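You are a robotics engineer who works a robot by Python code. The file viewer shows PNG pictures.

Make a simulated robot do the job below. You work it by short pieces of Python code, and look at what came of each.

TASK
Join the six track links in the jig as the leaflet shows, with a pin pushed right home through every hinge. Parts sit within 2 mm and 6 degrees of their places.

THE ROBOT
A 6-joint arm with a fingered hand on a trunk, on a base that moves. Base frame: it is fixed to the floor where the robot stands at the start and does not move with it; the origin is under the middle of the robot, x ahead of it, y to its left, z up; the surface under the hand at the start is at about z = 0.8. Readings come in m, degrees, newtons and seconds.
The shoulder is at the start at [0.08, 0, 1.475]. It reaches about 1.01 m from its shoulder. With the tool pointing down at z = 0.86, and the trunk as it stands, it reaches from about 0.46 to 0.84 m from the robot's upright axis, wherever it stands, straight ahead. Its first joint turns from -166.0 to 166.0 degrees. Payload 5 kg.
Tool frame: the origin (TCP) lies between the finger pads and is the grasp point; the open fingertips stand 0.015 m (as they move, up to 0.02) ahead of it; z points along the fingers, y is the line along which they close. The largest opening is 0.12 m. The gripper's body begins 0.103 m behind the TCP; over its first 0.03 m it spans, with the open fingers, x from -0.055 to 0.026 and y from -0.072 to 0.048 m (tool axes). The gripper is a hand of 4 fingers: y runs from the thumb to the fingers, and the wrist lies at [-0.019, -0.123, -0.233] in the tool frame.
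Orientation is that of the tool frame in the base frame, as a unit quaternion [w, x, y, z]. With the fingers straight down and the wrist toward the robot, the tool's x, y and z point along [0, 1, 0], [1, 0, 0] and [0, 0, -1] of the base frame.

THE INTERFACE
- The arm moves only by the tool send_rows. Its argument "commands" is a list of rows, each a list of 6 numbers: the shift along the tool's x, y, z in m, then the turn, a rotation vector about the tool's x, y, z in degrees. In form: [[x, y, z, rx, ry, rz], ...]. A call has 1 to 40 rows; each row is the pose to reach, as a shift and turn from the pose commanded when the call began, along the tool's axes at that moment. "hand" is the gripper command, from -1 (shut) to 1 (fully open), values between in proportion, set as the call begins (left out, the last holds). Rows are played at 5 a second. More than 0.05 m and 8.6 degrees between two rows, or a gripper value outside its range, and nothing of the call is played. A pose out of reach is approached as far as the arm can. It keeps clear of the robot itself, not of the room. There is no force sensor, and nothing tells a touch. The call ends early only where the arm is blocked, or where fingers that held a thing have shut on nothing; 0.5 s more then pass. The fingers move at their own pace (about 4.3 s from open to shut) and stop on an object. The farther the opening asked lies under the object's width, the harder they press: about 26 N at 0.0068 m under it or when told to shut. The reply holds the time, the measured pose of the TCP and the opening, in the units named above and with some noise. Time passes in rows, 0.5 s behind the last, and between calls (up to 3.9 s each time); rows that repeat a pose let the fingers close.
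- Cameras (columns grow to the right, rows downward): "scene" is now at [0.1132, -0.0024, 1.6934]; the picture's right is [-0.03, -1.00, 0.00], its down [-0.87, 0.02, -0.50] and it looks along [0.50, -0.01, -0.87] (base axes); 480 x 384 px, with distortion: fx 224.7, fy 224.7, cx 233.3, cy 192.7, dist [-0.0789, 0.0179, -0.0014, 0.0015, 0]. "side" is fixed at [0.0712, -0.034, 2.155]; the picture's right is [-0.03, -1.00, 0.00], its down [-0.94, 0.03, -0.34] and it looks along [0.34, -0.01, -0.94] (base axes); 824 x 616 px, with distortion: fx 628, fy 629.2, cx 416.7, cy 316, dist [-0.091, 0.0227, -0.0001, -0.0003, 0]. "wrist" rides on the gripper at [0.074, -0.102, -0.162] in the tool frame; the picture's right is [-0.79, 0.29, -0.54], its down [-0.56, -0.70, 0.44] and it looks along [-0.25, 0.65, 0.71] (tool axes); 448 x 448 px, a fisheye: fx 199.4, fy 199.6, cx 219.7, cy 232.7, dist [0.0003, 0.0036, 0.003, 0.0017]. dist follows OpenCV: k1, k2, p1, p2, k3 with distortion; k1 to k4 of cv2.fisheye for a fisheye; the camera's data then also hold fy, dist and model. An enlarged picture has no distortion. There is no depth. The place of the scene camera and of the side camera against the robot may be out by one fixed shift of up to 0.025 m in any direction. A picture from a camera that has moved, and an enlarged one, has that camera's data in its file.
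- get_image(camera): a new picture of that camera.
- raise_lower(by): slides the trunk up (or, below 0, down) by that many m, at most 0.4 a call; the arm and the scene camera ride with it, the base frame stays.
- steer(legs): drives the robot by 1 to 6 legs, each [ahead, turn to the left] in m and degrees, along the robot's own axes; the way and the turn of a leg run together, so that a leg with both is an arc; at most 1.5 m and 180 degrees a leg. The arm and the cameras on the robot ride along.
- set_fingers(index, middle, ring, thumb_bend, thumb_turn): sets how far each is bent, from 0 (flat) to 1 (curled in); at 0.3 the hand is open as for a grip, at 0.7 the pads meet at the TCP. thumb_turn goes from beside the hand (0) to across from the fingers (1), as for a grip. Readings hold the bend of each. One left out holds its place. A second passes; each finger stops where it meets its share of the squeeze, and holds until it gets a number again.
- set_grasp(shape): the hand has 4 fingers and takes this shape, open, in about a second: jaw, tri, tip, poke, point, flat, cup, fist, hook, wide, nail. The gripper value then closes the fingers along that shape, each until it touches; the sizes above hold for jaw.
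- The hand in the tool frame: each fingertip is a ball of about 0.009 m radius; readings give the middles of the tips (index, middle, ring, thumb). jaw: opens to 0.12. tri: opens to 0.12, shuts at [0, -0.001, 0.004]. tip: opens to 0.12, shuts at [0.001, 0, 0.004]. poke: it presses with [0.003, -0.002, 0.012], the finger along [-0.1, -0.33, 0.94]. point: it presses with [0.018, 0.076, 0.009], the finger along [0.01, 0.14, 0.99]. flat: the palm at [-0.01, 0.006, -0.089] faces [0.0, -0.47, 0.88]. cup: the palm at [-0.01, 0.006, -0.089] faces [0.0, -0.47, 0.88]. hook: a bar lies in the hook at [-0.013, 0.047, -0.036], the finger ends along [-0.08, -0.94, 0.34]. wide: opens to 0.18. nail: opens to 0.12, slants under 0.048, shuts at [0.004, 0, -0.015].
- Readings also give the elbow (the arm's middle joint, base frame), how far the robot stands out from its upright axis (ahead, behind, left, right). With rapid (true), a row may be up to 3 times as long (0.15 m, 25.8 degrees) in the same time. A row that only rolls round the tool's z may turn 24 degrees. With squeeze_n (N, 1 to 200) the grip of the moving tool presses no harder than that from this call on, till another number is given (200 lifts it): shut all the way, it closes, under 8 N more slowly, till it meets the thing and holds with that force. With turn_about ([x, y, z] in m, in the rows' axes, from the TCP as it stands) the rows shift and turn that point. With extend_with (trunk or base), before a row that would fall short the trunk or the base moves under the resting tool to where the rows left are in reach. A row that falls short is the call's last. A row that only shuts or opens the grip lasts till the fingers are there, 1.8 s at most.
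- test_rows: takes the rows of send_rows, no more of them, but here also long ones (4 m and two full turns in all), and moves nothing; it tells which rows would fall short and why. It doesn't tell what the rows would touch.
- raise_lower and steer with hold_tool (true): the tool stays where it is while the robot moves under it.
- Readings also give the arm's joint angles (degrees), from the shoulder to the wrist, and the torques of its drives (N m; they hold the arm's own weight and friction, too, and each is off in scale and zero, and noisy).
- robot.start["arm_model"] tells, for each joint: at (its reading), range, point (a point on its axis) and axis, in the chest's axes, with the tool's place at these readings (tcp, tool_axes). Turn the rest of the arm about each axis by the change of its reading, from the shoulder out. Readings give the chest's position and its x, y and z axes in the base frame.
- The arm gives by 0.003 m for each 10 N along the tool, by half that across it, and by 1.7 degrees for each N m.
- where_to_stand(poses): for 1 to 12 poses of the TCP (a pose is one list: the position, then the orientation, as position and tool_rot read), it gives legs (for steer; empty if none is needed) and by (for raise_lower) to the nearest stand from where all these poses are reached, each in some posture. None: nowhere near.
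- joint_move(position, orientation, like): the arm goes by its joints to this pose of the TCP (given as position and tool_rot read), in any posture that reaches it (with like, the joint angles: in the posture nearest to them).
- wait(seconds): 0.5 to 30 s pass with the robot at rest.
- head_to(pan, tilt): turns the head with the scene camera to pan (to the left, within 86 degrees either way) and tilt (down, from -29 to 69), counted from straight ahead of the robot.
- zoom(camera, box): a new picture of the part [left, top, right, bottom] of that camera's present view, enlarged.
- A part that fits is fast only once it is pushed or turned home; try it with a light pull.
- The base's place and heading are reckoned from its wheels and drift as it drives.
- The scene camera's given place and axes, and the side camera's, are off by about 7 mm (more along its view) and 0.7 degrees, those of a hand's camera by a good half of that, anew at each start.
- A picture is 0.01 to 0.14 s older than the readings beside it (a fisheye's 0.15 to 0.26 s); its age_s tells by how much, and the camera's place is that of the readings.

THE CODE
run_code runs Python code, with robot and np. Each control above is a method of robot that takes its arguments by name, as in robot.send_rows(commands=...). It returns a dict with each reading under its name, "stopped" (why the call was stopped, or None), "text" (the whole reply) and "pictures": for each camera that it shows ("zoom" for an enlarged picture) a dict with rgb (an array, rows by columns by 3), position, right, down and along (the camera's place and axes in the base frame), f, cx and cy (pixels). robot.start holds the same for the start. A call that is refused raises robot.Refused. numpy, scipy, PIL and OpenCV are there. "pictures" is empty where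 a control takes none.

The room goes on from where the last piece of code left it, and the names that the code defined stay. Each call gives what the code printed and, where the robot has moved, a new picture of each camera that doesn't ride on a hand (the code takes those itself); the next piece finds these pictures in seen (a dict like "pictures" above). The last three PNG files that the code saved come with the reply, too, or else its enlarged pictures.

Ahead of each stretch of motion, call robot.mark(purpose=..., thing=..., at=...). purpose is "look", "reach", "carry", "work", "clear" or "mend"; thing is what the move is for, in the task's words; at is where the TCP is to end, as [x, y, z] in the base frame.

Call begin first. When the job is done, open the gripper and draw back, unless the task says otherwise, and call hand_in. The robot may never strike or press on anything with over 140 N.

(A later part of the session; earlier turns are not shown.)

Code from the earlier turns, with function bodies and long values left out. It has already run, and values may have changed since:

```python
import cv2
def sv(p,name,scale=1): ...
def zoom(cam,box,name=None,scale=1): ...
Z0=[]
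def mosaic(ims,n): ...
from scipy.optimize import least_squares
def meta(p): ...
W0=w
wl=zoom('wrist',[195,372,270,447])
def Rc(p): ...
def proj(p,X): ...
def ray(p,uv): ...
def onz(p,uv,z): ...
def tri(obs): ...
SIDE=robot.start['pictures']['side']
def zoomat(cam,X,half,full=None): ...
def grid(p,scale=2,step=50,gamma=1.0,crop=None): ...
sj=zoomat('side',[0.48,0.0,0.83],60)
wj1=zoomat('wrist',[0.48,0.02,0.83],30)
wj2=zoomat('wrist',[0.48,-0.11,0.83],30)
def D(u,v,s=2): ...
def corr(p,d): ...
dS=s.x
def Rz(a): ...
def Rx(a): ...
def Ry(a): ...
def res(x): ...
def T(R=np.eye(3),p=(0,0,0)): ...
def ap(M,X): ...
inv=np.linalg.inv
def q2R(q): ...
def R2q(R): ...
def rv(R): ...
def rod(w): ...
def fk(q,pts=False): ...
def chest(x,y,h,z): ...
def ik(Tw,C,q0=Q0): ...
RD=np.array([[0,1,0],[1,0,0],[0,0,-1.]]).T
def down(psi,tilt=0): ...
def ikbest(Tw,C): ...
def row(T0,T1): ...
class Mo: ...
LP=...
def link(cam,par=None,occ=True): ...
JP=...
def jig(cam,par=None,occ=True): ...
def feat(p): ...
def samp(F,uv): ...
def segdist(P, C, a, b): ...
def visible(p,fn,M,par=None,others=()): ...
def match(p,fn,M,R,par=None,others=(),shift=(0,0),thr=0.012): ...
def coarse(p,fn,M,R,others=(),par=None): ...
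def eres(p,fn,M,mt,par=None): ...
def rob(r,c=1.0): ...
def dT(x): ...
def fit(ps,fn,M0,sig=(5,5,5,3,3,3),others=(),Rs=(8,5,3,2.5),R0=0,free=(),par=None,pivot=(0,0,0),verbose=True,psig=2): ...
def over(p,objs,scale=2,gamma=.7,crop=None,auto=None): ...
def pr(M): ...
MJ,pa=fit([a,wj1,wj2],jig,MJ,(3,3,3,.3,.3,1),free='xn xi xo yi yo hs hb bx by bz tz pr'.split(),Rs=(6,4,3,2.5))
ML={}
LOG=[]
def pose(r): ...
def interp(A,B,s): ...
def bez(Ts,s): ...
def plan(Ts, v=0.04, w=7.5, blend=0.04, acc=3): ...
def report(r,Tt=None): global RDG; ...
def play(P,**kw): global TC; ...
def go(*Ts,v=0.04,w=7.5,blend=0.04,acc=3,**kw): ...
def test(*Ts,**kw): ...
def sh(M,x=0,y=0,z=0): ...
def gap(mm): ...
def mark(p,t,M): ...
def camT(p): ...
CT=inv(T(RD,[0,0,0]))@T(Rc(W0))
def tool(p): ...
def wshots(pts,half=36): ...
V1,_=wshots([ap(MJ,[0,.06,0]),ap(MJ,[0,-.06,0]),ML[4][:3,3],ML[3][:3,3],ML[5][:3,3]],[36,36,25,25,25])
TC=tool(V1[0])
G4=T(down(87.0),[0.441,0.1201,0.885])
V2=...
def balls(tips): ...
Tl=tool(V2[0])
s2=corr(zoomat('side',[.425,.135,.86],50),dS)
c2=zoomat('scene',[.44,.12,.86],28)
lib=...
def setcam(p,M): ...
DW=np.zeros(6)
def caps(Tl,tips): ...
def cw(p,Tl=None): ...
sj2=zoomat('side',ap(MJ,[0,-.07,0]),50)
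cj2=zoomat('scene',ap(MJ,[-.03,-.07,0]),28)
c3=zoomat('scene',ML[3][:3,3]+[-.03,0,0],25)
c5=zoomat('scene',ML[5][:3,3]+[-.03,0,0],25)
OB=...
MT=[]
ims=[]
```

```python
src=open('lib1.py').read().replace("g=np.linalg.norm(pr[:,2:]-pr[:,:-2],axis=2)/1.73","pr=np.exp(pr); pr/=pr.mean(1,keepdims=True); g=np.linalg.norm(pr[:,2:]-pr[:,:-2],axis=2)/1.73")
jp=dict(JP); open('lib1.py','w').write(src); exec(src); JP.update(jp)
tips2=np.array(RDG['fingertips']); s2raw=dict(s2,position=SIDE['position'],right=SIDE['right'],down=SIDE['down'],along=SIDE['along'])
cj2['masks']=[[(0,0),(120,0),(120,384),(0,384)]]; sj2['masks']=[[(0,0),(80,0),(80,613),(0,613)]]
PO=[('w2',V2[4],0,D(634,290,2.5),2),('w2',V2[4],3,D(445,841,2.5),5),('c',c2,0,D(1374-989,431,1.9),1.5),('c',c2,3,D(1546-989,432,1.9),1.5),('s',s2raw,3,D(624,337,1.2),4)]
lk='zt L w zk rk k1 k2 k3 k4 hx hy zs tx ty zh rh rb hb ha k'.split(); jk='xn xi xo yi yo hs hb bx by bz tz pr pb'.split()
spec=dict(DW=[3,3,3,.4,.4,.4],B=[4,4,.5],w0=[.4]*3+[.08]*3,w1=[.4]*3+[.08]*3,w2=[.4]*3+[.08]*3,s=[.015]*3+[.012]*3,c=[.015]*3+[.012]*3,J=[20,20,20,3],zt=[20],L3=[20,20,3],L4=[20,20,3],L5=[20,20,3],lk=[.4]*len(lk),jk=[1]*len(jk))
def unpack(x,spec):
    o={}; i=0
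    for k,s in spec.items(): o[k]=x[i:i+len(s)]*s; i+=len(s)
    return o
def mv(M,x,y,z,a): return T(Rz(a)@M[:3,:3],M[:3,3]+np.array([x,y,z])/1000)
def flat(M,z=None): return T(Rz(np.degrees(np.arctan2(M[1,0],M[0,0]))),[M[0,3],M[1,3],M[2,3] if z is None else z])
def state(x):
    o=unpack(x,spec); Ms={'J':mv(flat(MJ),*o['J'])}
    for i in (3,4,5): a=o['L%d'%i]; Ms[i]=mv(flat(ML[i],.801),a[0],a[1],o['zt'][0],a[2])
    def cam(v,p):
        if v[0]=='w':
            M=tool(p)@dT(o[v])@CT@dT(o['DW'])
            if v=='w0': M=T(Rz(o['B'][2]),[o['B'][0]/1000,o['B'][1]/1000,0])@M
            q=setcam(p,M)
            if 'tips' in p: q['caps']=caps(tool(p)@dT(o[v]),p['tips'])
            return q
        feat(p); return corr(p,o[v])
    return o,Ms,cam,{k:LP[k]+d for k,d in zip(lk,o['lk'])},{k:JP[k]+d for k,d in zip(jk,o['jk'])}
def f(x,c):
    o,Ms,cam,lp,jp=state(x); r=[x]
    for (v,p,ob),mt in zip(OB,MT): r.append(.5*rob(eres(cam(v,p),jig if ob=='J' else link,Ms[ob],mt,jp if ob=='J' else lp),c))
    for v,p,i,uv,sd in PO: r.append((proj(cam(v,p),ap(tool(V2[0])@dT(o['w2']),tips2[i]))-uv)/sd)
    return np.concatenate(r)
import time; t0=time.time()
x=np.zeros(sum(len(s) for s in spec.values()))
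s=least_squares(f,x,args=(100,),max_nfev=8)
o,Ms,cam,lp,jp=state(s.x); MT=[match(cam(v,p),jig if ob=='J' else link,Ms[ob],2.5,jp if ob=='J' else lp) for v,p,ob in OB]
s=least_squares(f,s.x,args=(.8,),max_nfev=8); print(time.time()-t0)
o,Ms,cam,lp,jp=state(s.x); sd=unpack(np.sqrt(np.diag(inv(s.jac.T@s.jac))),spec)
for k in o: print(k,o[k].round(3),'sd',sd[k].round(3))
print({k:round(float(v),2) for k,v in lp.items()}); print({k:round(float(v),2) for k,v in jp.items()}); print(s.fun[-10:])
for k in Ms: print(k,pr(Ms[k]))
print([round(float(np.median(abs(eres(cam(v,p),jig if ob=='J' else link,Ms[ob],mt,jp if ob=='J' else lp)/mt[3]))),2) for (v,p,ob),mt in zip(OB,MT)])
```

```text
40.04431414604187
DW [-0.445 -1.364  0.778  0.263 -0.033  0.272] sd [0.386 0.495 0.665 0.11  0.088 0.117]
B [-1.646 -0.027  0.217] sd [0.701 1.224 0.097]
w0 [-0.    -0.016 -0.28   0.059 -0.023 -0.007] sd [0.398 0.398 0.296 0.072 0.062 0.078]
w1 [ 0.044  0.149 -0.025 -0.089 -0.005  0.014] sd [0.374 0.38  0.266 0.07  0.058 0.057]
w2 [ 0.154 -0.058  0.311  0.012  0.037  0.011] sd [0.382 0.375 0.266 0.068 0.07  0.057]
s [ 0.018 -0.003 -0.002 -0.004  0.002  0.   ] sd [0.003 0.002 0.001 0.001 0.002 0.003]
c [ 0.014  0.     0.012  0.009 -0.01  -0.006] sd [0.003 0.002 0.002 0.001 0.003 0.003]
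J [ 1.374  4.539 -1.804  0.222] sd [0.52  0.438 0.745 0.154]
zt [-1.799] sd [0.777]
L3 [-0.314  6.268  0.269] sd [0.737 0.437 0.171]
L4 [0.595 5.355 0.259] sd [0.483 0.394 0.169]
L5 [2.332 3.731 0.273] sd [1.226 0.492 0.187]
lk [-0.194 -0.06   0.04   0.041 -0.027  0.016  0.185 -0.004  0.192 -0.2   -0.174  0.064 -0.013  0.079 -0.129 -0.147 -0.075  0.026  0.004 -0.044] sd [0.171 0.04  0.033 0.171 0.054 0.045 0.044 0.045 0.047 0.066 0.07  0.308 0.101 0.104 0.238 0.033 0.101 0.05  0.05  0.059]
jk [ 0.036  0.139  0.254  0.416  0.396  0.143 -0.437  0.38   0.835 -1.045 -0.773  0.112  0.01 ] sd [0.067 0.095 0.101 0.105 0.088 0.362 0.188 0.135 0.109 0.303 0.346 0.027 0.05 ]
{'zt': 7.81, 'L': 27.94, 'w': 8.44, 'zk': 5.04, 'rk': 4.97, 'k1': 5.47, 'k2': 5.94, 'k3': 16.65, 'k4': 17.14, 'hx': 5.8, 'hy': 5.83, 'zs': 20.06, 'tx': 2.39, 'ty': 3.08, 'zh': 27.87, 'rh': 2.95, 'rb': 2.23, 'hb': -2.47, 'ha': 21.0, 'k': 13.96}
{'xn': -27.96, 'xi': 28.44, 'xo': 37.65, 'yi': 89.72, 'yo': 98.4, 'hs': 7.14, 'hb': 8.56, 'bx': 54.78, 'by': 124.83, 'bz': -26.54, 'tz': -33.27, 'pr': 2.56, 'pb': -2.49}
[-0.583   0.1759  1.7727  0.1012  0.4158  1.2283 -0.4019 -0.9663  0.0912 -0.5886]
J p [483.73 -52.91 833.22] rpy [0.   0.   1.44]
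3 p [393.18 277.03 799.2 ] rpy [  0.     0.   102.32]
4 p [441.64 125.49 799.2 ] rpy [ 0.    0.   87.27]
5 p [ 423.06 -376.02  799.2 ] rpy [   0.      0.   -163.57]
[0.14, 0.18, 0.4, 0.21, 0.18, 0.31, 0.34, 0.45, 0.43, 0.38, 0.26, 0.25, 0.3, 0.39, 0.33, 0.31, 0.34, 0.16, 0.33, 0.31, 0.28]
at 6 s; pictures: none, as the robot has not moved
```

```python
LP.update({k:float(v) for k,v in lp.items()}); JP.update({k:float(v) for k,v in jp.items()})
DW=o['DW'].copy(); dS=o['s'].copy(); dC=o['c'].copy(); MJ=Ms['J']; ZT=Ms[4][2,3]
for i in (3,4,5): ML[i]=Ms[i]
for i in (1,2,6): ML[i]=flat(fit(corr(Z0[i-1],dS),link,flat(ML[i],ZT),(8,8,.1,.1,.1,2),R0=45)); print(i,pr(ML[i]))
def pinchframe(i,t):
    i=np.array(i); t=np.array(t); y=(i-t)/np.linalg.norm(i-t); x=np.cross(y,[0,0,1]); x/=np.linalg.norm(x)
    return T(np.c_[x,y,np.cross(x,y)],(i+t)/2)
PF=pinchframe([.001,.0146,.0048],[0,-.0146,.0034])
def graspL(M,tilt=0,h=18.3): return M@T(RD@Ry(tilt),[0,0,h/1000])@inv(PF)
G=graspL(ML[4]); print(pr(G))
mark('reach','track link',G)
r=go(sh(G,z=25),G,v=0.015,blend=0.02)
V,F=wshots([ML[4][:3,3]+[0,0,.012]],38); p=cw(V[0]); print(pr(p['Tl']))
M=fit(p,link,ML[4],(1,1,.5,.3,.3,1),R0=15); print(pr(M)); print('tips in link',ap(inv(M)@p['Tl'],p['tips'])[[0,3]]*1000)
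c=corr(zoomat('scene',ML[4][:3,3]+[-.035,0,.02],25),dC)
sv(mosaic([over(p,[(link,M),(balls(p['tips']),p['Tl'])],2),over(c,[(link,M),(balls(p['tips']),p['Tl'])],2)],2),'a.png')
```

```text
link n [406] med [0.31] d [-4.84 10.97  0.   -0.   -0.    0.26] sd [0.06 0.09 0.1  0.1  0.1  0.16]
1 p [796.19 620.9  799.2 ] rpy [  0.     0.   -28.79]
link n [411] med [0.25] d [-8.4  -6.2  -0.    0.01 -0.01  0.32] sd [0.08 0.04 0.1  0.1  0.09 0.12]
2 p [550.85 604.58 799.2 ] rpy [   0.      0.   -122.65]
link n [399] med [0.33] d [-8.79  1.03 -0.   -0.   -0.01  0.29] sd [0.07 0.09 0.1  0.1  0.09 0.16]
6 p [ 862.84 -781.81  799.2 ] rpy [   0.     0.  -103.2]
p [442.12 125.25 821.6 ] rpy [177.26  -0.09 175.31]
t 8.0 pos [0.4426 0.1244 0.8245] gap 0.0286 q [1.1, 31.5, 0.0, 48.5, 40.2, -80.0, -93.3]
  err mm [ 0.5 -0.9  2.9] deg [-0.22  0.03 -0.12] chest z 1.4752
p [443.7  125.23 822.92] rpy [177.41  -0.12 175.18]
link n [236] med [0.46] d [-1.4  -0.31 -0.94  0.01  0.17 -0.13] sd [0.24 0.16 0.37 0.25 0.23 0.16]
p [441.88 124.08 798.26] rpy [ 0.01  0.17 87.14]
tips in link [[ 24.2042  -1.5405  20.766 ]
 [-21.5527  -0.8755  20.763 ]]
at 8 s; pictures: scene, side, a.png
```

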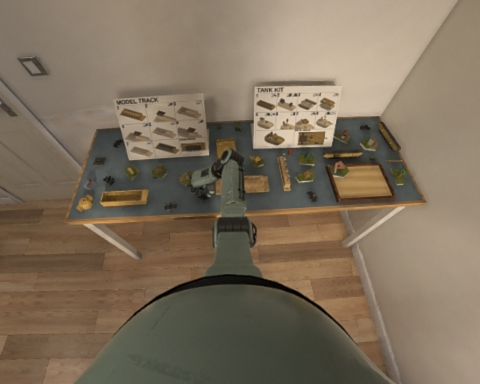

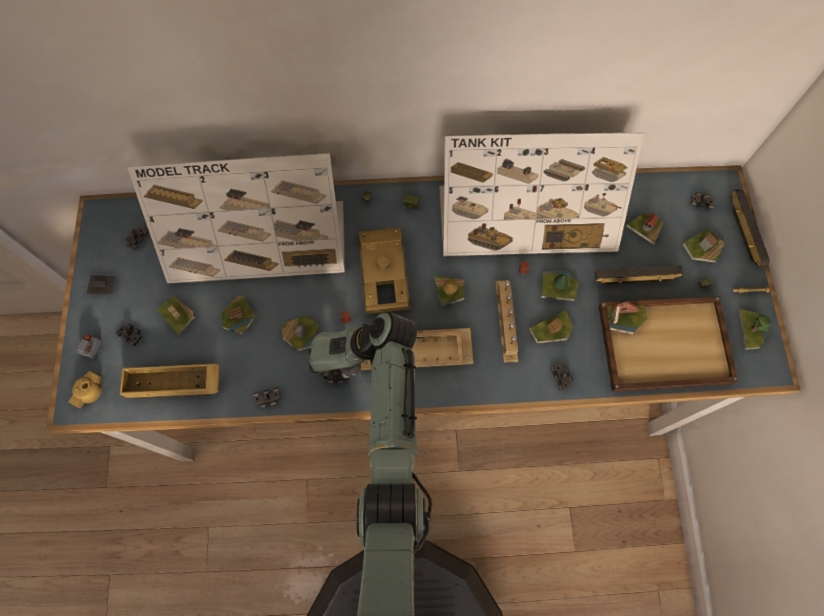

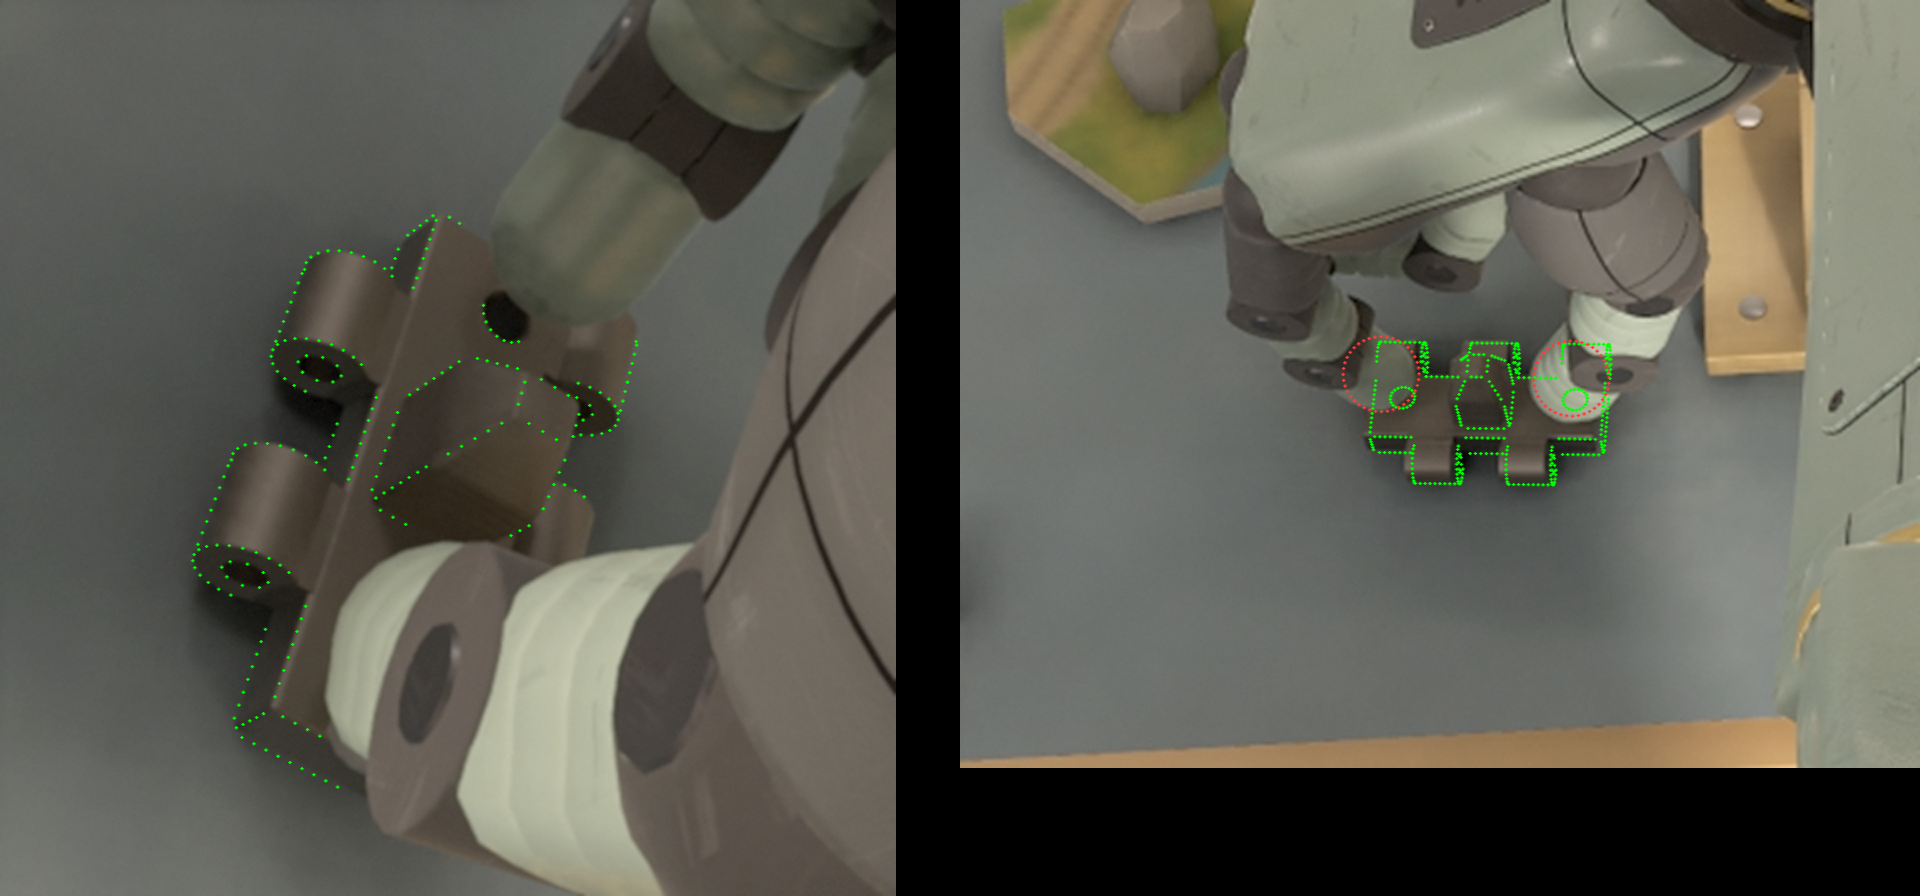

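```python
for k in range(2):
    V,F=wshots([ML[4][:3,3]+[0,0,.012]],38); p=cw(V[0]); print(pr(p['Tl']),p['age_s'])
    M=fit(p,link,ML[4],(1,1,.5,.3,.3,1),R0=15); print(pr(M)); print('tips in link',ap(inv(M)@p['Tl'],p['tips'])[[0,3]]*1000)
    time.sleep(1)
def fkpose(r,C): return C@fk(r['joint angles'])
C0=chest(-.2017,0,.183,1.4751)
for r in LOG: print(pr(fkpose(r,C0)),'|',pr(pose(r)))
print(pr(TC))
```

```text
p [443.7  125.23 822.92] rpy [177.41  -0.12 175.18] 0.192
link n [237] med [0.48] d [-1.41 -0.3  -0.91  0.01  0.18 -0.1 ] sd [0.24 0.16 0.37 0.25 0.23 0.17]
p [441.86 124.06 798.29] rpy [ 0.01  0.18 87.17]
tips in link [[ 24.2188  -1.5616  20.7455]
 [-21.5378  -0.8755  20.7373]]
p [443.7  125.23 822.92] rpy [177.41  -0.12 175.18] 0.192
link n [237] med [0.48] d [-1.39 -0.31 -0.95  0.01  0.17 -0.11] sd [0.24 0.16 0.37 0.25 0.23 0.17]
p [441.88 124.09 798.26] rpy [ 0.01  0.17 87.16]
tips in link [[ 24.1958  -1.5435  20.7775]
 [-21.5609  -0.8626  20.7706]]
p [ 383.65 -110.46 1070.33] rpy [179.96   0.    90.07] | p [ 381.2 -110.3 1070.8] rpy [179.84   0.    90.24]
p [ 383.68 -110.47 1070.99] rpy [179.87   0.04  90.07] | p [ 383.1 -110.9 1069.5] rpy [-180.      0.     90.16]
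p [440.65 120.55 886.33] rpy [-179.93   -0.23  177.16] | p [439.8 120.  885.9] rpy [-179.88   -0.23  177.14]
p [442.86 125.52 824.11] rpy [177.44  -0.2  175.18] | p [442.6 124.4 824.5] rpy [177.48  -0.11 175.19]
p [442.12 125.25 821.6 ] rpy [177.26  -0.09 175.31]
at 8 s; pictures: 081_zoom.png, 083_zoom.png
```

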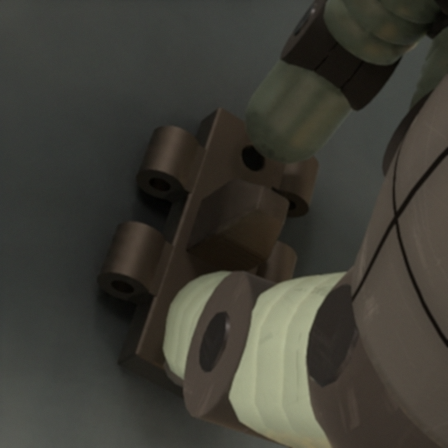

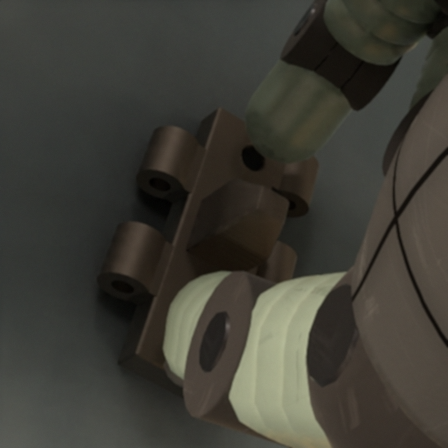

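```python
for r in LOG: print(r['joint angles'],r['joint torques'],r['fingertips'][0],r['fingertips'][3])
c=corr(zoomat('scene',ML[4][:3,3]+[-.04,0,.015],14),dC); s=corr(zoomat('side',ML[4][:3,3]+[-.014,.008,.01],30),dS)
sv(mosaic([over(c,[],2),over(s,[(link,ML[4])],1.25)],2),'a.png')
```

```text
[19.0, 14.1, 0.0, 121.0, 11.4, -99.4, -13.4] [-0.35, 16.34, 1.21, 9.62, 0.48, 1.28, 0.07] [0.0078, 0.0681, 0.0044] [-0.0002, -0.0704, 0.0019]
[19.0, 14.1, 0.0, 121.1, 11.4, -99.4, -13.4] [-0.36, 16.96, 1.13, 9.38, 0.49, 1.18, 0.06] [0.0006, 0.0637, 0.0056] [-0.0002, -0.0704, 0.0019]
[0.5, 29.7, 0.0, 63.2, 36.9, -91.0, -86.1] [0.09, 22.77, 0.97, 9.63, 1.58, -0.15, 0.1] [0.001, 0.0228, 0.005] [0.0001, -0.0229, 0.0028]
[1.1, 31.5, 0.0, 48.5, 40.2, -80.0, -93.3] [-1.37, 21.4, 1.29, 8.68, 1.13, -0.19, 0.05] [0.001, 0.0228, 0.005] [0.0001, -0.0229, 0.0028]
at 8 s; pictures: none, as the robot has not moved
```

View /workdir/runs/start0/a.png

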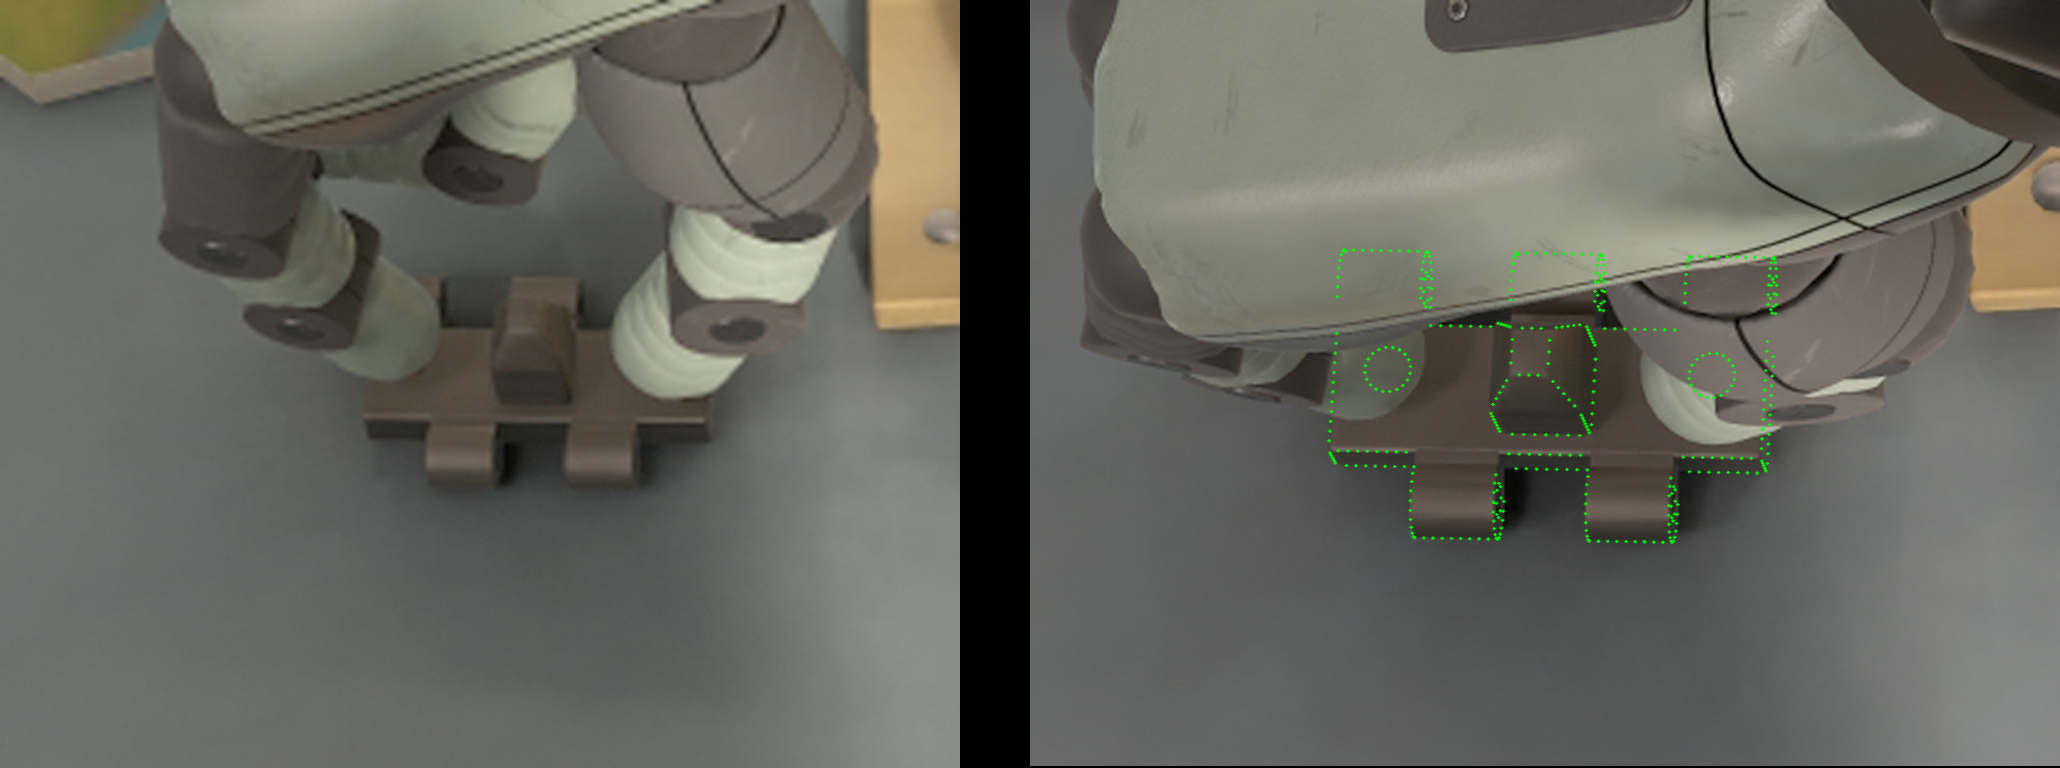

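```python
G=sh(TC,-0.8,-0.6,-2.0)
mark('reach','track link',G)
r=play([G,G,G,G],hand=-1,squeeze_n=12); print(r['fingertips'],r['bend'],r['joint torques'])
def look(M0,others=(),sig=(2,2,2,4,3,3),name='a.png',side=True,R0=20):
    V,F=wshots([ap(M0,[0,0,.008])],38); p=cw(V[0]); print('tool',pr(p['Tl']))
    M=fit(p,link,M0,sig,others=others,R0=R0,pivot=(0,0,18)); print('link',pr(M)); print('tips in link',(ap(inv(M)@p['Tl'],p['tips'])[[0,3]]*1000).round(2).tolist())
    c=sczoom(ap(M,[0,0,.01]),16)
    sv(mosaic([over(p,[(link,M),*others],2),over(c,[],2)],2),name)
    return p,M,c
def sczoom(X,half):
    full=robot.get_image(camera='scene')['pictures']['scene']; return corr(zoomat('scene',X,half,corr(full,dC)),dC)
def sdzoom(X,half): return corr(zoomat('side',X,half,corr(SIDE,dS)),dS)
p,M,c=look(ML[4])
```

```text
t 9.2 pos [0.4428 0.1224 0.8251] gap 0.0108 q [1.1, 31.4, 0.0, 48.9, 39.9, -80.1, -93.2]
  err mm [ 1.5 -2.3  5.5] deg [-0.45 -0.07 -0.13] chest z 1.4750
[[0.002, 0.0159, 0.0059], [-0.0112, -0.0033, -0.0562], [-0.0332, -0.0086, -0.0663], [0.0002, -0.0167, 0.0044]] [0.64, 0.93, 0.95, 0.66, 1.0] [-1.63, 18.93, 0.58, 6.65, 1.15, -0.06, 0.06]
tool p [442.17 124.14 823.72] rpy [177.63  -0.03 175.14]
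link n [210] med [0.31] d [ 0.3   0.79  0.13 -0.16 -0.14 -0.21] sd [0.33 0.24 0.59 0.45 0.41 0.18]
link p [440.92 125.87 799.33] rpy [-0.16 -0.14 87.06]
tips in link [[14.58, 0.07, 19.12], [-18.1, -0.64, 19.34]]
at 9 s; pictures: scene, side, a.png
```

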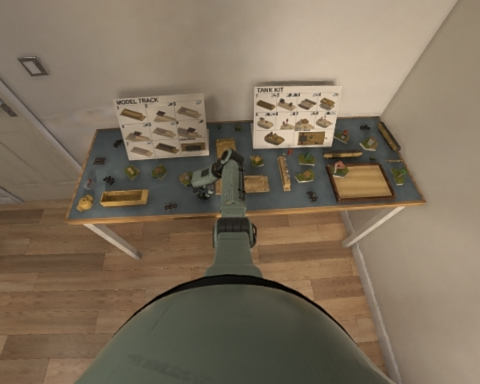

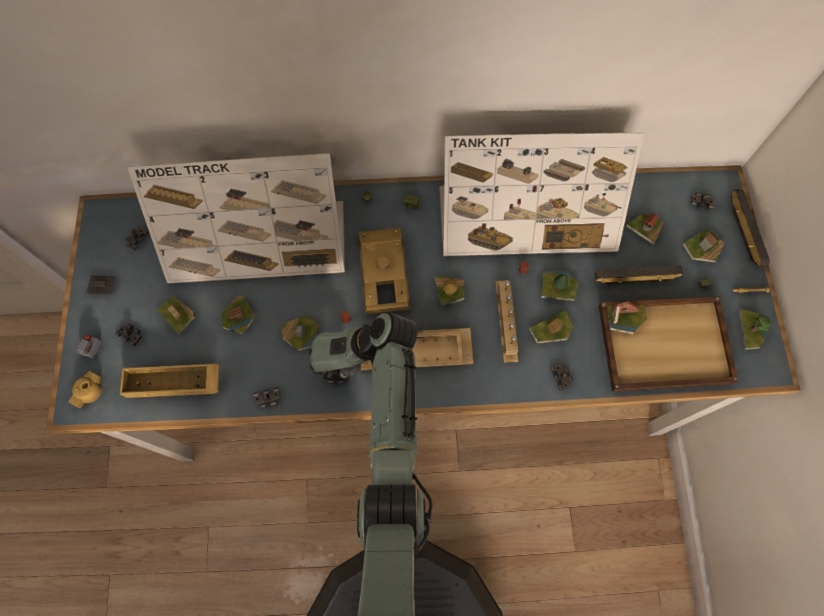

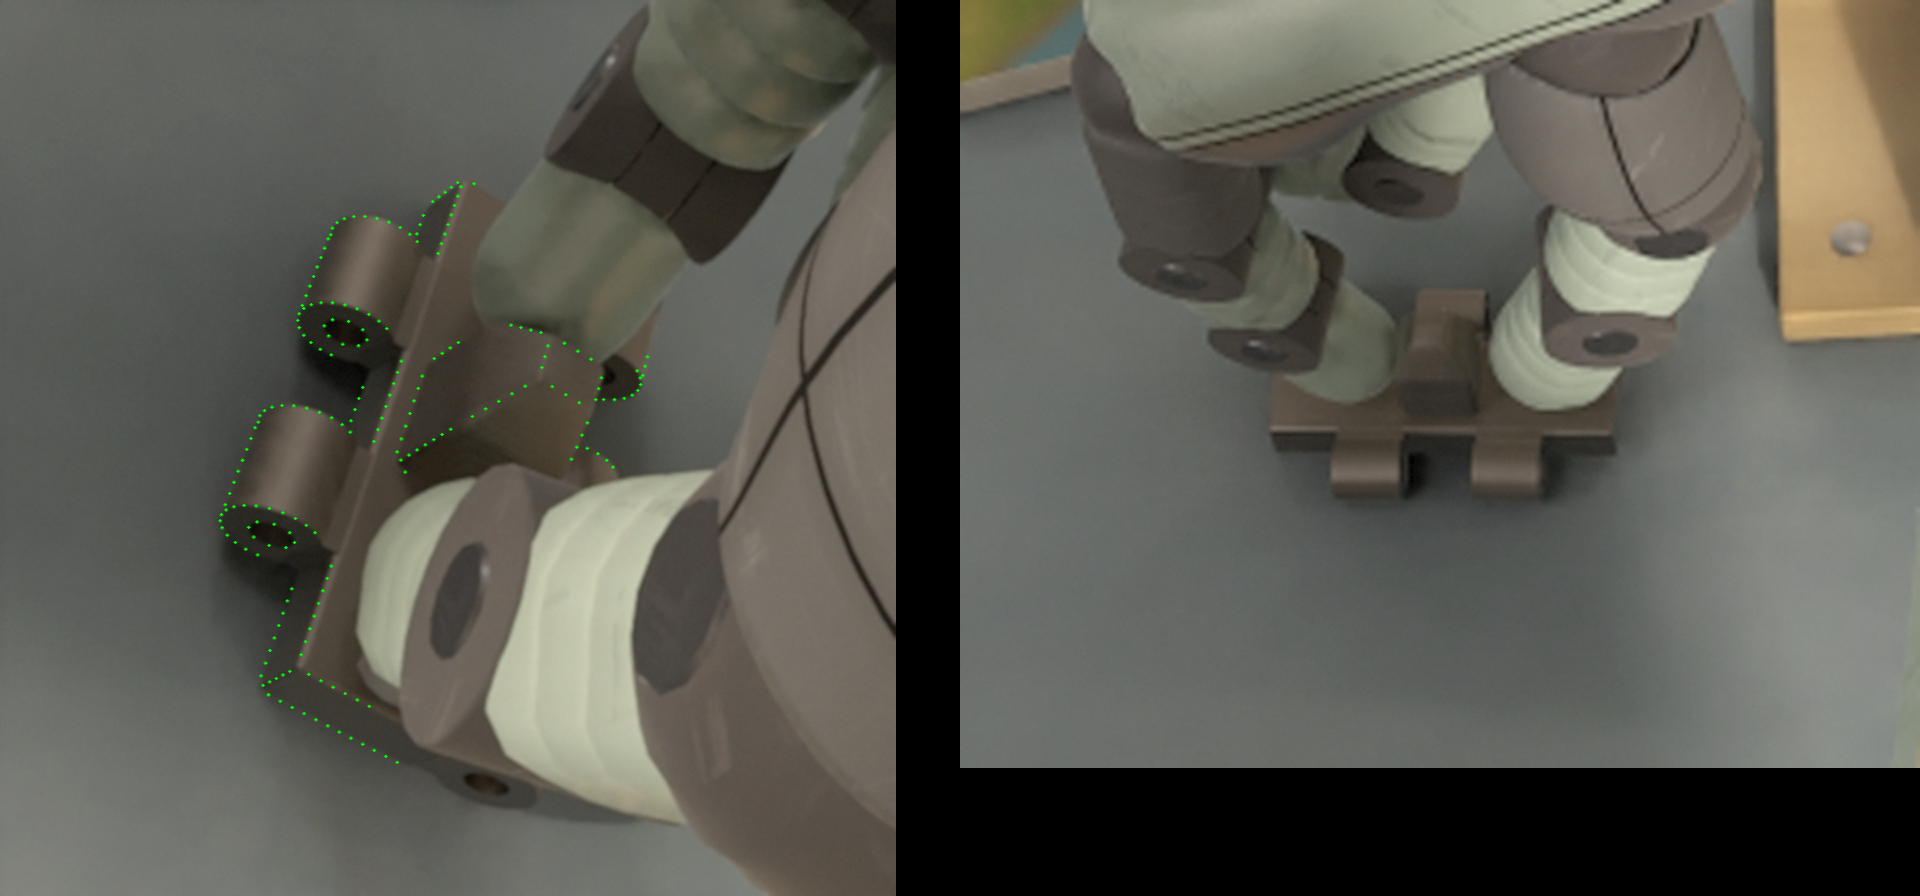

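```python
G=sh(TC,0,0,4.0)
mark('reach','track link',G)
r=play([G,G]); print(r['fingertips'],r['bend'],r['joint torques'])
p,M,c=look(M)
```

```text
t 10.1 pos [0.4429 0.1236 0.824 ] gap 0.0068 q [1.2, 31.3, 0.0, 49.1, 40.1, -80.3, -93.2]
  err mm [ 1.6 -1.1  0.4] deg [-0.22  0.03 -0.12] chest z 1.4744
[[0.0022, 0.0147, 0.0048], [-0.011, -0.0041, -0.0597], [-0.0322, -0.008, -0.0685], [-0.0002, -0.0102, 0.004]] [0.66, 0.95, 0.97, 0.69, 1.0] [0.39, 23.07, 1.31, 9.57, 1.68, -0.25, 0.02]
tool p [442.32 124.92 822.4 ] rpy [177.49  -0.09 175.19]
link n [194] med [0.36] d [ 1.28  0.21 -0.36  0.05 -0.67  1.34] sd [0.33 0.27 0.62 0.66 0.44 0.21]
link p [440.77 127.37 798.98] rpy [-0.12 -0.8  88.41]
tips in link [[12.86, -0.3, 19.09], [-12.15, -1.29, 19.15]]
at 10 s; pictures: scene, side, a.png
```

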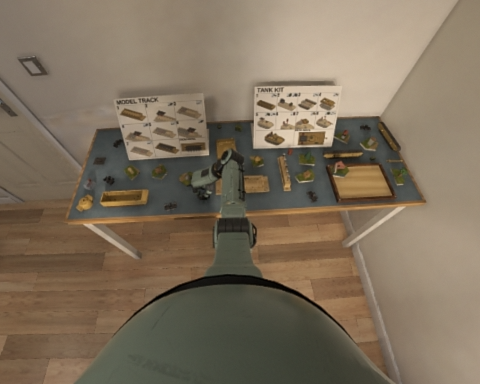

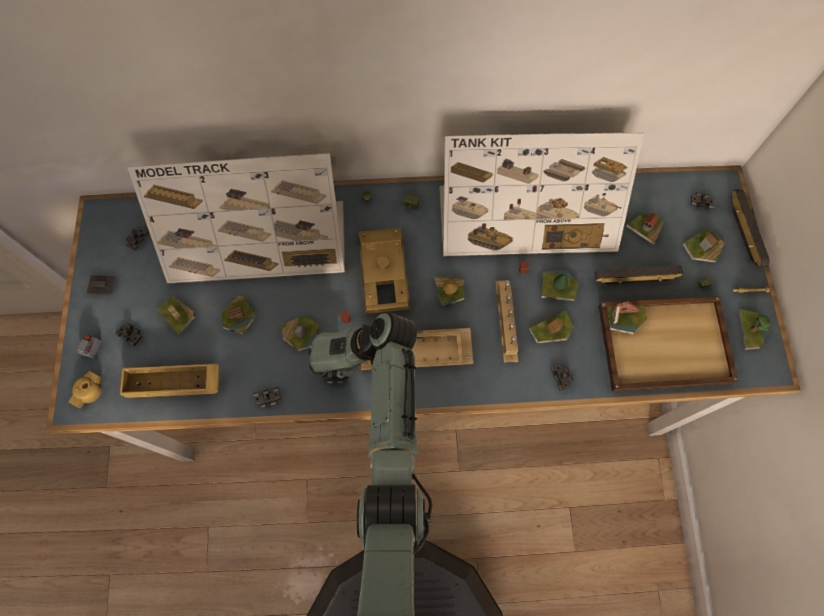

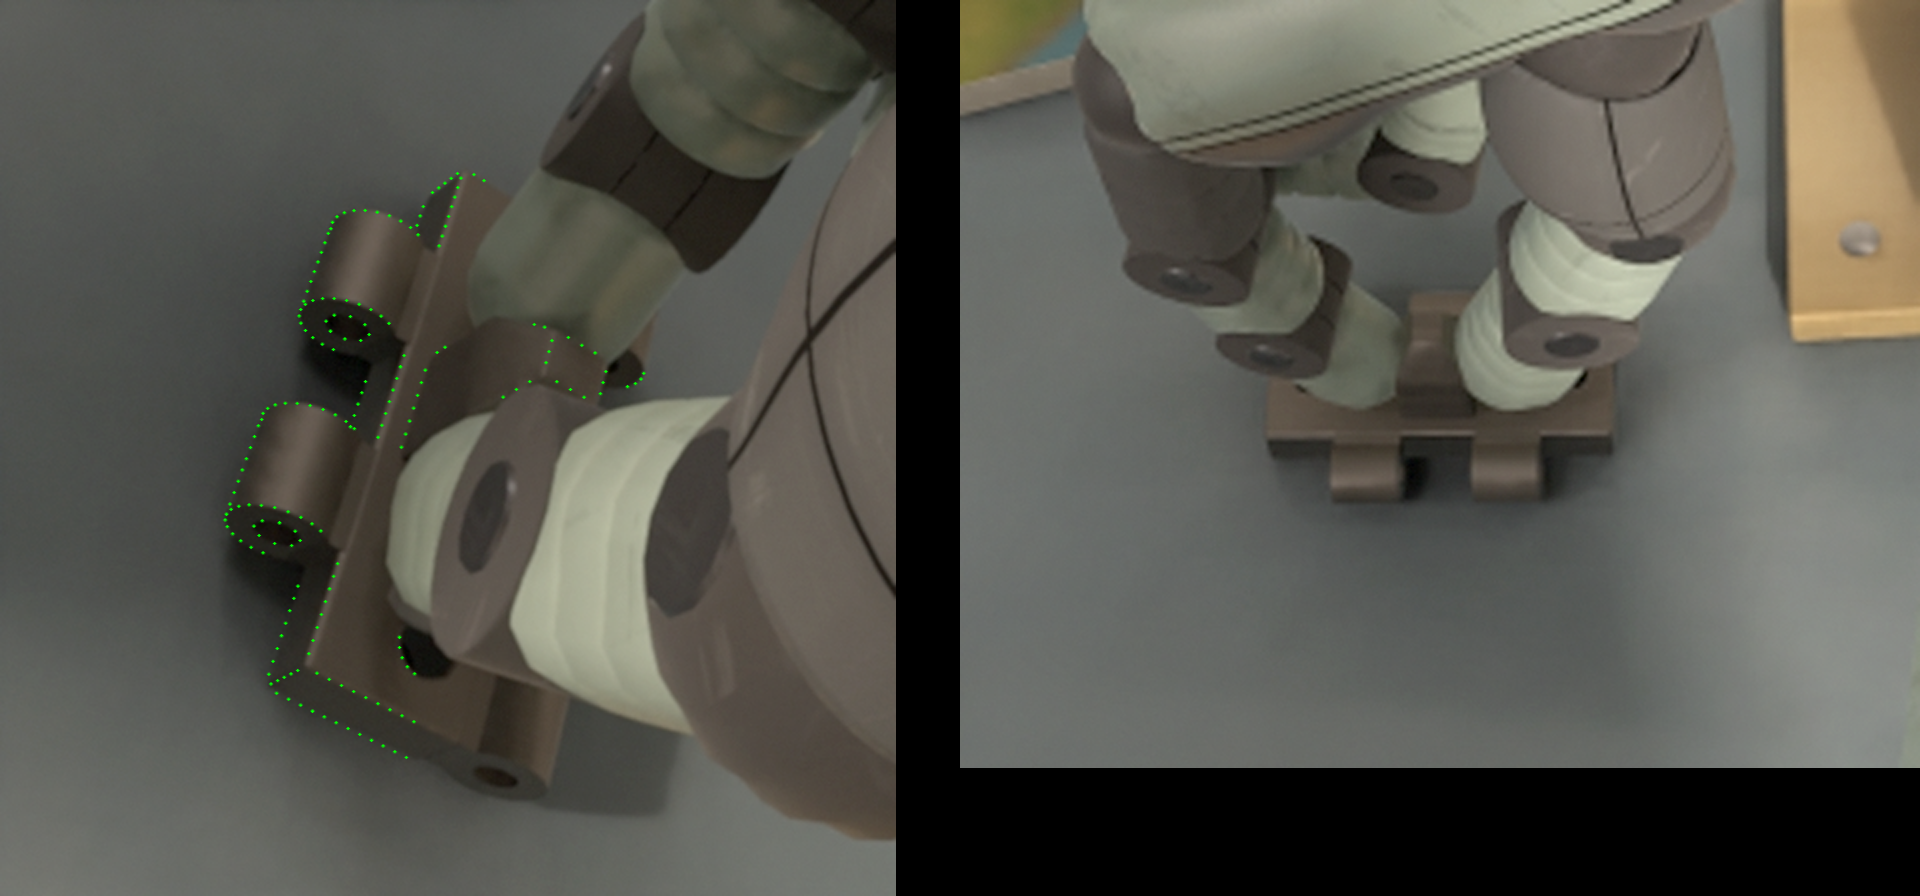

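```python
TL=inv(p['Tl'])@M
def slot(k,z=0,J=None): return (MJ if J is None else J)@T(p=[0,.070-.028*k,z/1000])
G=slot(0,15)@inv(TL)
way=[sh(TC,z=65),sh(G,z=22),G]
if test(*way):
    mark('carry','track link',G)
    r=go(*way,v=0.03,blend=0.035); print(r['fingertips'],r['bend'],r['joint torques'])
def lookjig(k,placed=(),R0=20,name='a.png'):
    # held link against the jig, both in the same wrist view
    global TL
    V,F=wshots([ap(TC@TL,[0,0,.004]),ap(slot(k),[-.005,.045,-.005]),ap(slot(k),[-.04,-.02,-.005])],[40,40,40]); P=[cw(v) for v in V]; Tl=P[0]['Tl']; print('tool',pr(Tl))
    M=fit(P[0],link,Tl@TL,(1,1,1,4,2,2),R0=R0,pivot=(0,0,19))
    oth=[(link,M)]+[(link,slot(i)) for i in placed]
    J=fit(P,jig,MJ,(2,2,1,.2,.2,.3),others=oth,R0=R0)
    TL=inv(Tl)@M; print('tips in link',(ap(inv(TL),P[0]['tips'])[[0,3]]*1000).round(2).tolist())
    print('jig',pr(J)); print('link in slot',pr(inv(slot(k,0,J))@M))
    ob=[(link,M),(jig,J)]+[(link,slot(i,0,J)) for i in placed]
    c=sczoom(ap(M,[0,0,0]),16)
    sv(mosaic([over(P[0],ob,2),over(P[1],ob,2),over(P[2],ob,2),over(c,[],1.86)],2),name)
    return P,M,J
P,M,J=lookjig(0)
```

```text
16 rows: every row is in reach
t 13.8 pos [0.4796 0.0152 0.8728] gap 0.0064 q [0.4, 13.3, 0.0, 85.7, -1.0, -60.4, 2.0]
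  err mm [-0.3 -0.1  1.1] deg [ 0.11  0.16 -0.16] chest z 1.4744
[[0.0022, 0.0147, 0.0048], [-0.0106, -0.0016, -0.0684], [-0.0325, -0.0054, -0.0782], [-0.0002, -0.0102, 0.004]] [0.66, 1.0, 1.0, 0.7, 1.0] [-0.97, 17.93, 0.83, 11.49, 0.04, 1.3, 0.05]
tool p [480.55  14.2  871.49] rpy [178.47  -0.31  88.06]
link n [189] med [0.31] d [ 0.03  0.1  -0.12 -0.01 -0.23  1.28] sd [0.29 0.27 0.56 0.79 0.54 0.26]
jig n [127, 176, 71] med [0.24, 0.5, 0.48] d [-0.42 -0.14 -0.51 -0.27  0.22 -0.15] sd [0.23 0.09 0.42 0.13 0.12 0.09]
tips in link [[12.82, -0.68, 19.16], [-12.21, -1.12, 19.32]]
jig p [483.32 -53.05 832.71] rpy [-0.27  0.22  1.28]
link in slot p [ 0.8  -0.94 15.53] rpy [ 0.4  -0.3   1.27]
at 14 s; pictures: scene, side, a.png
```

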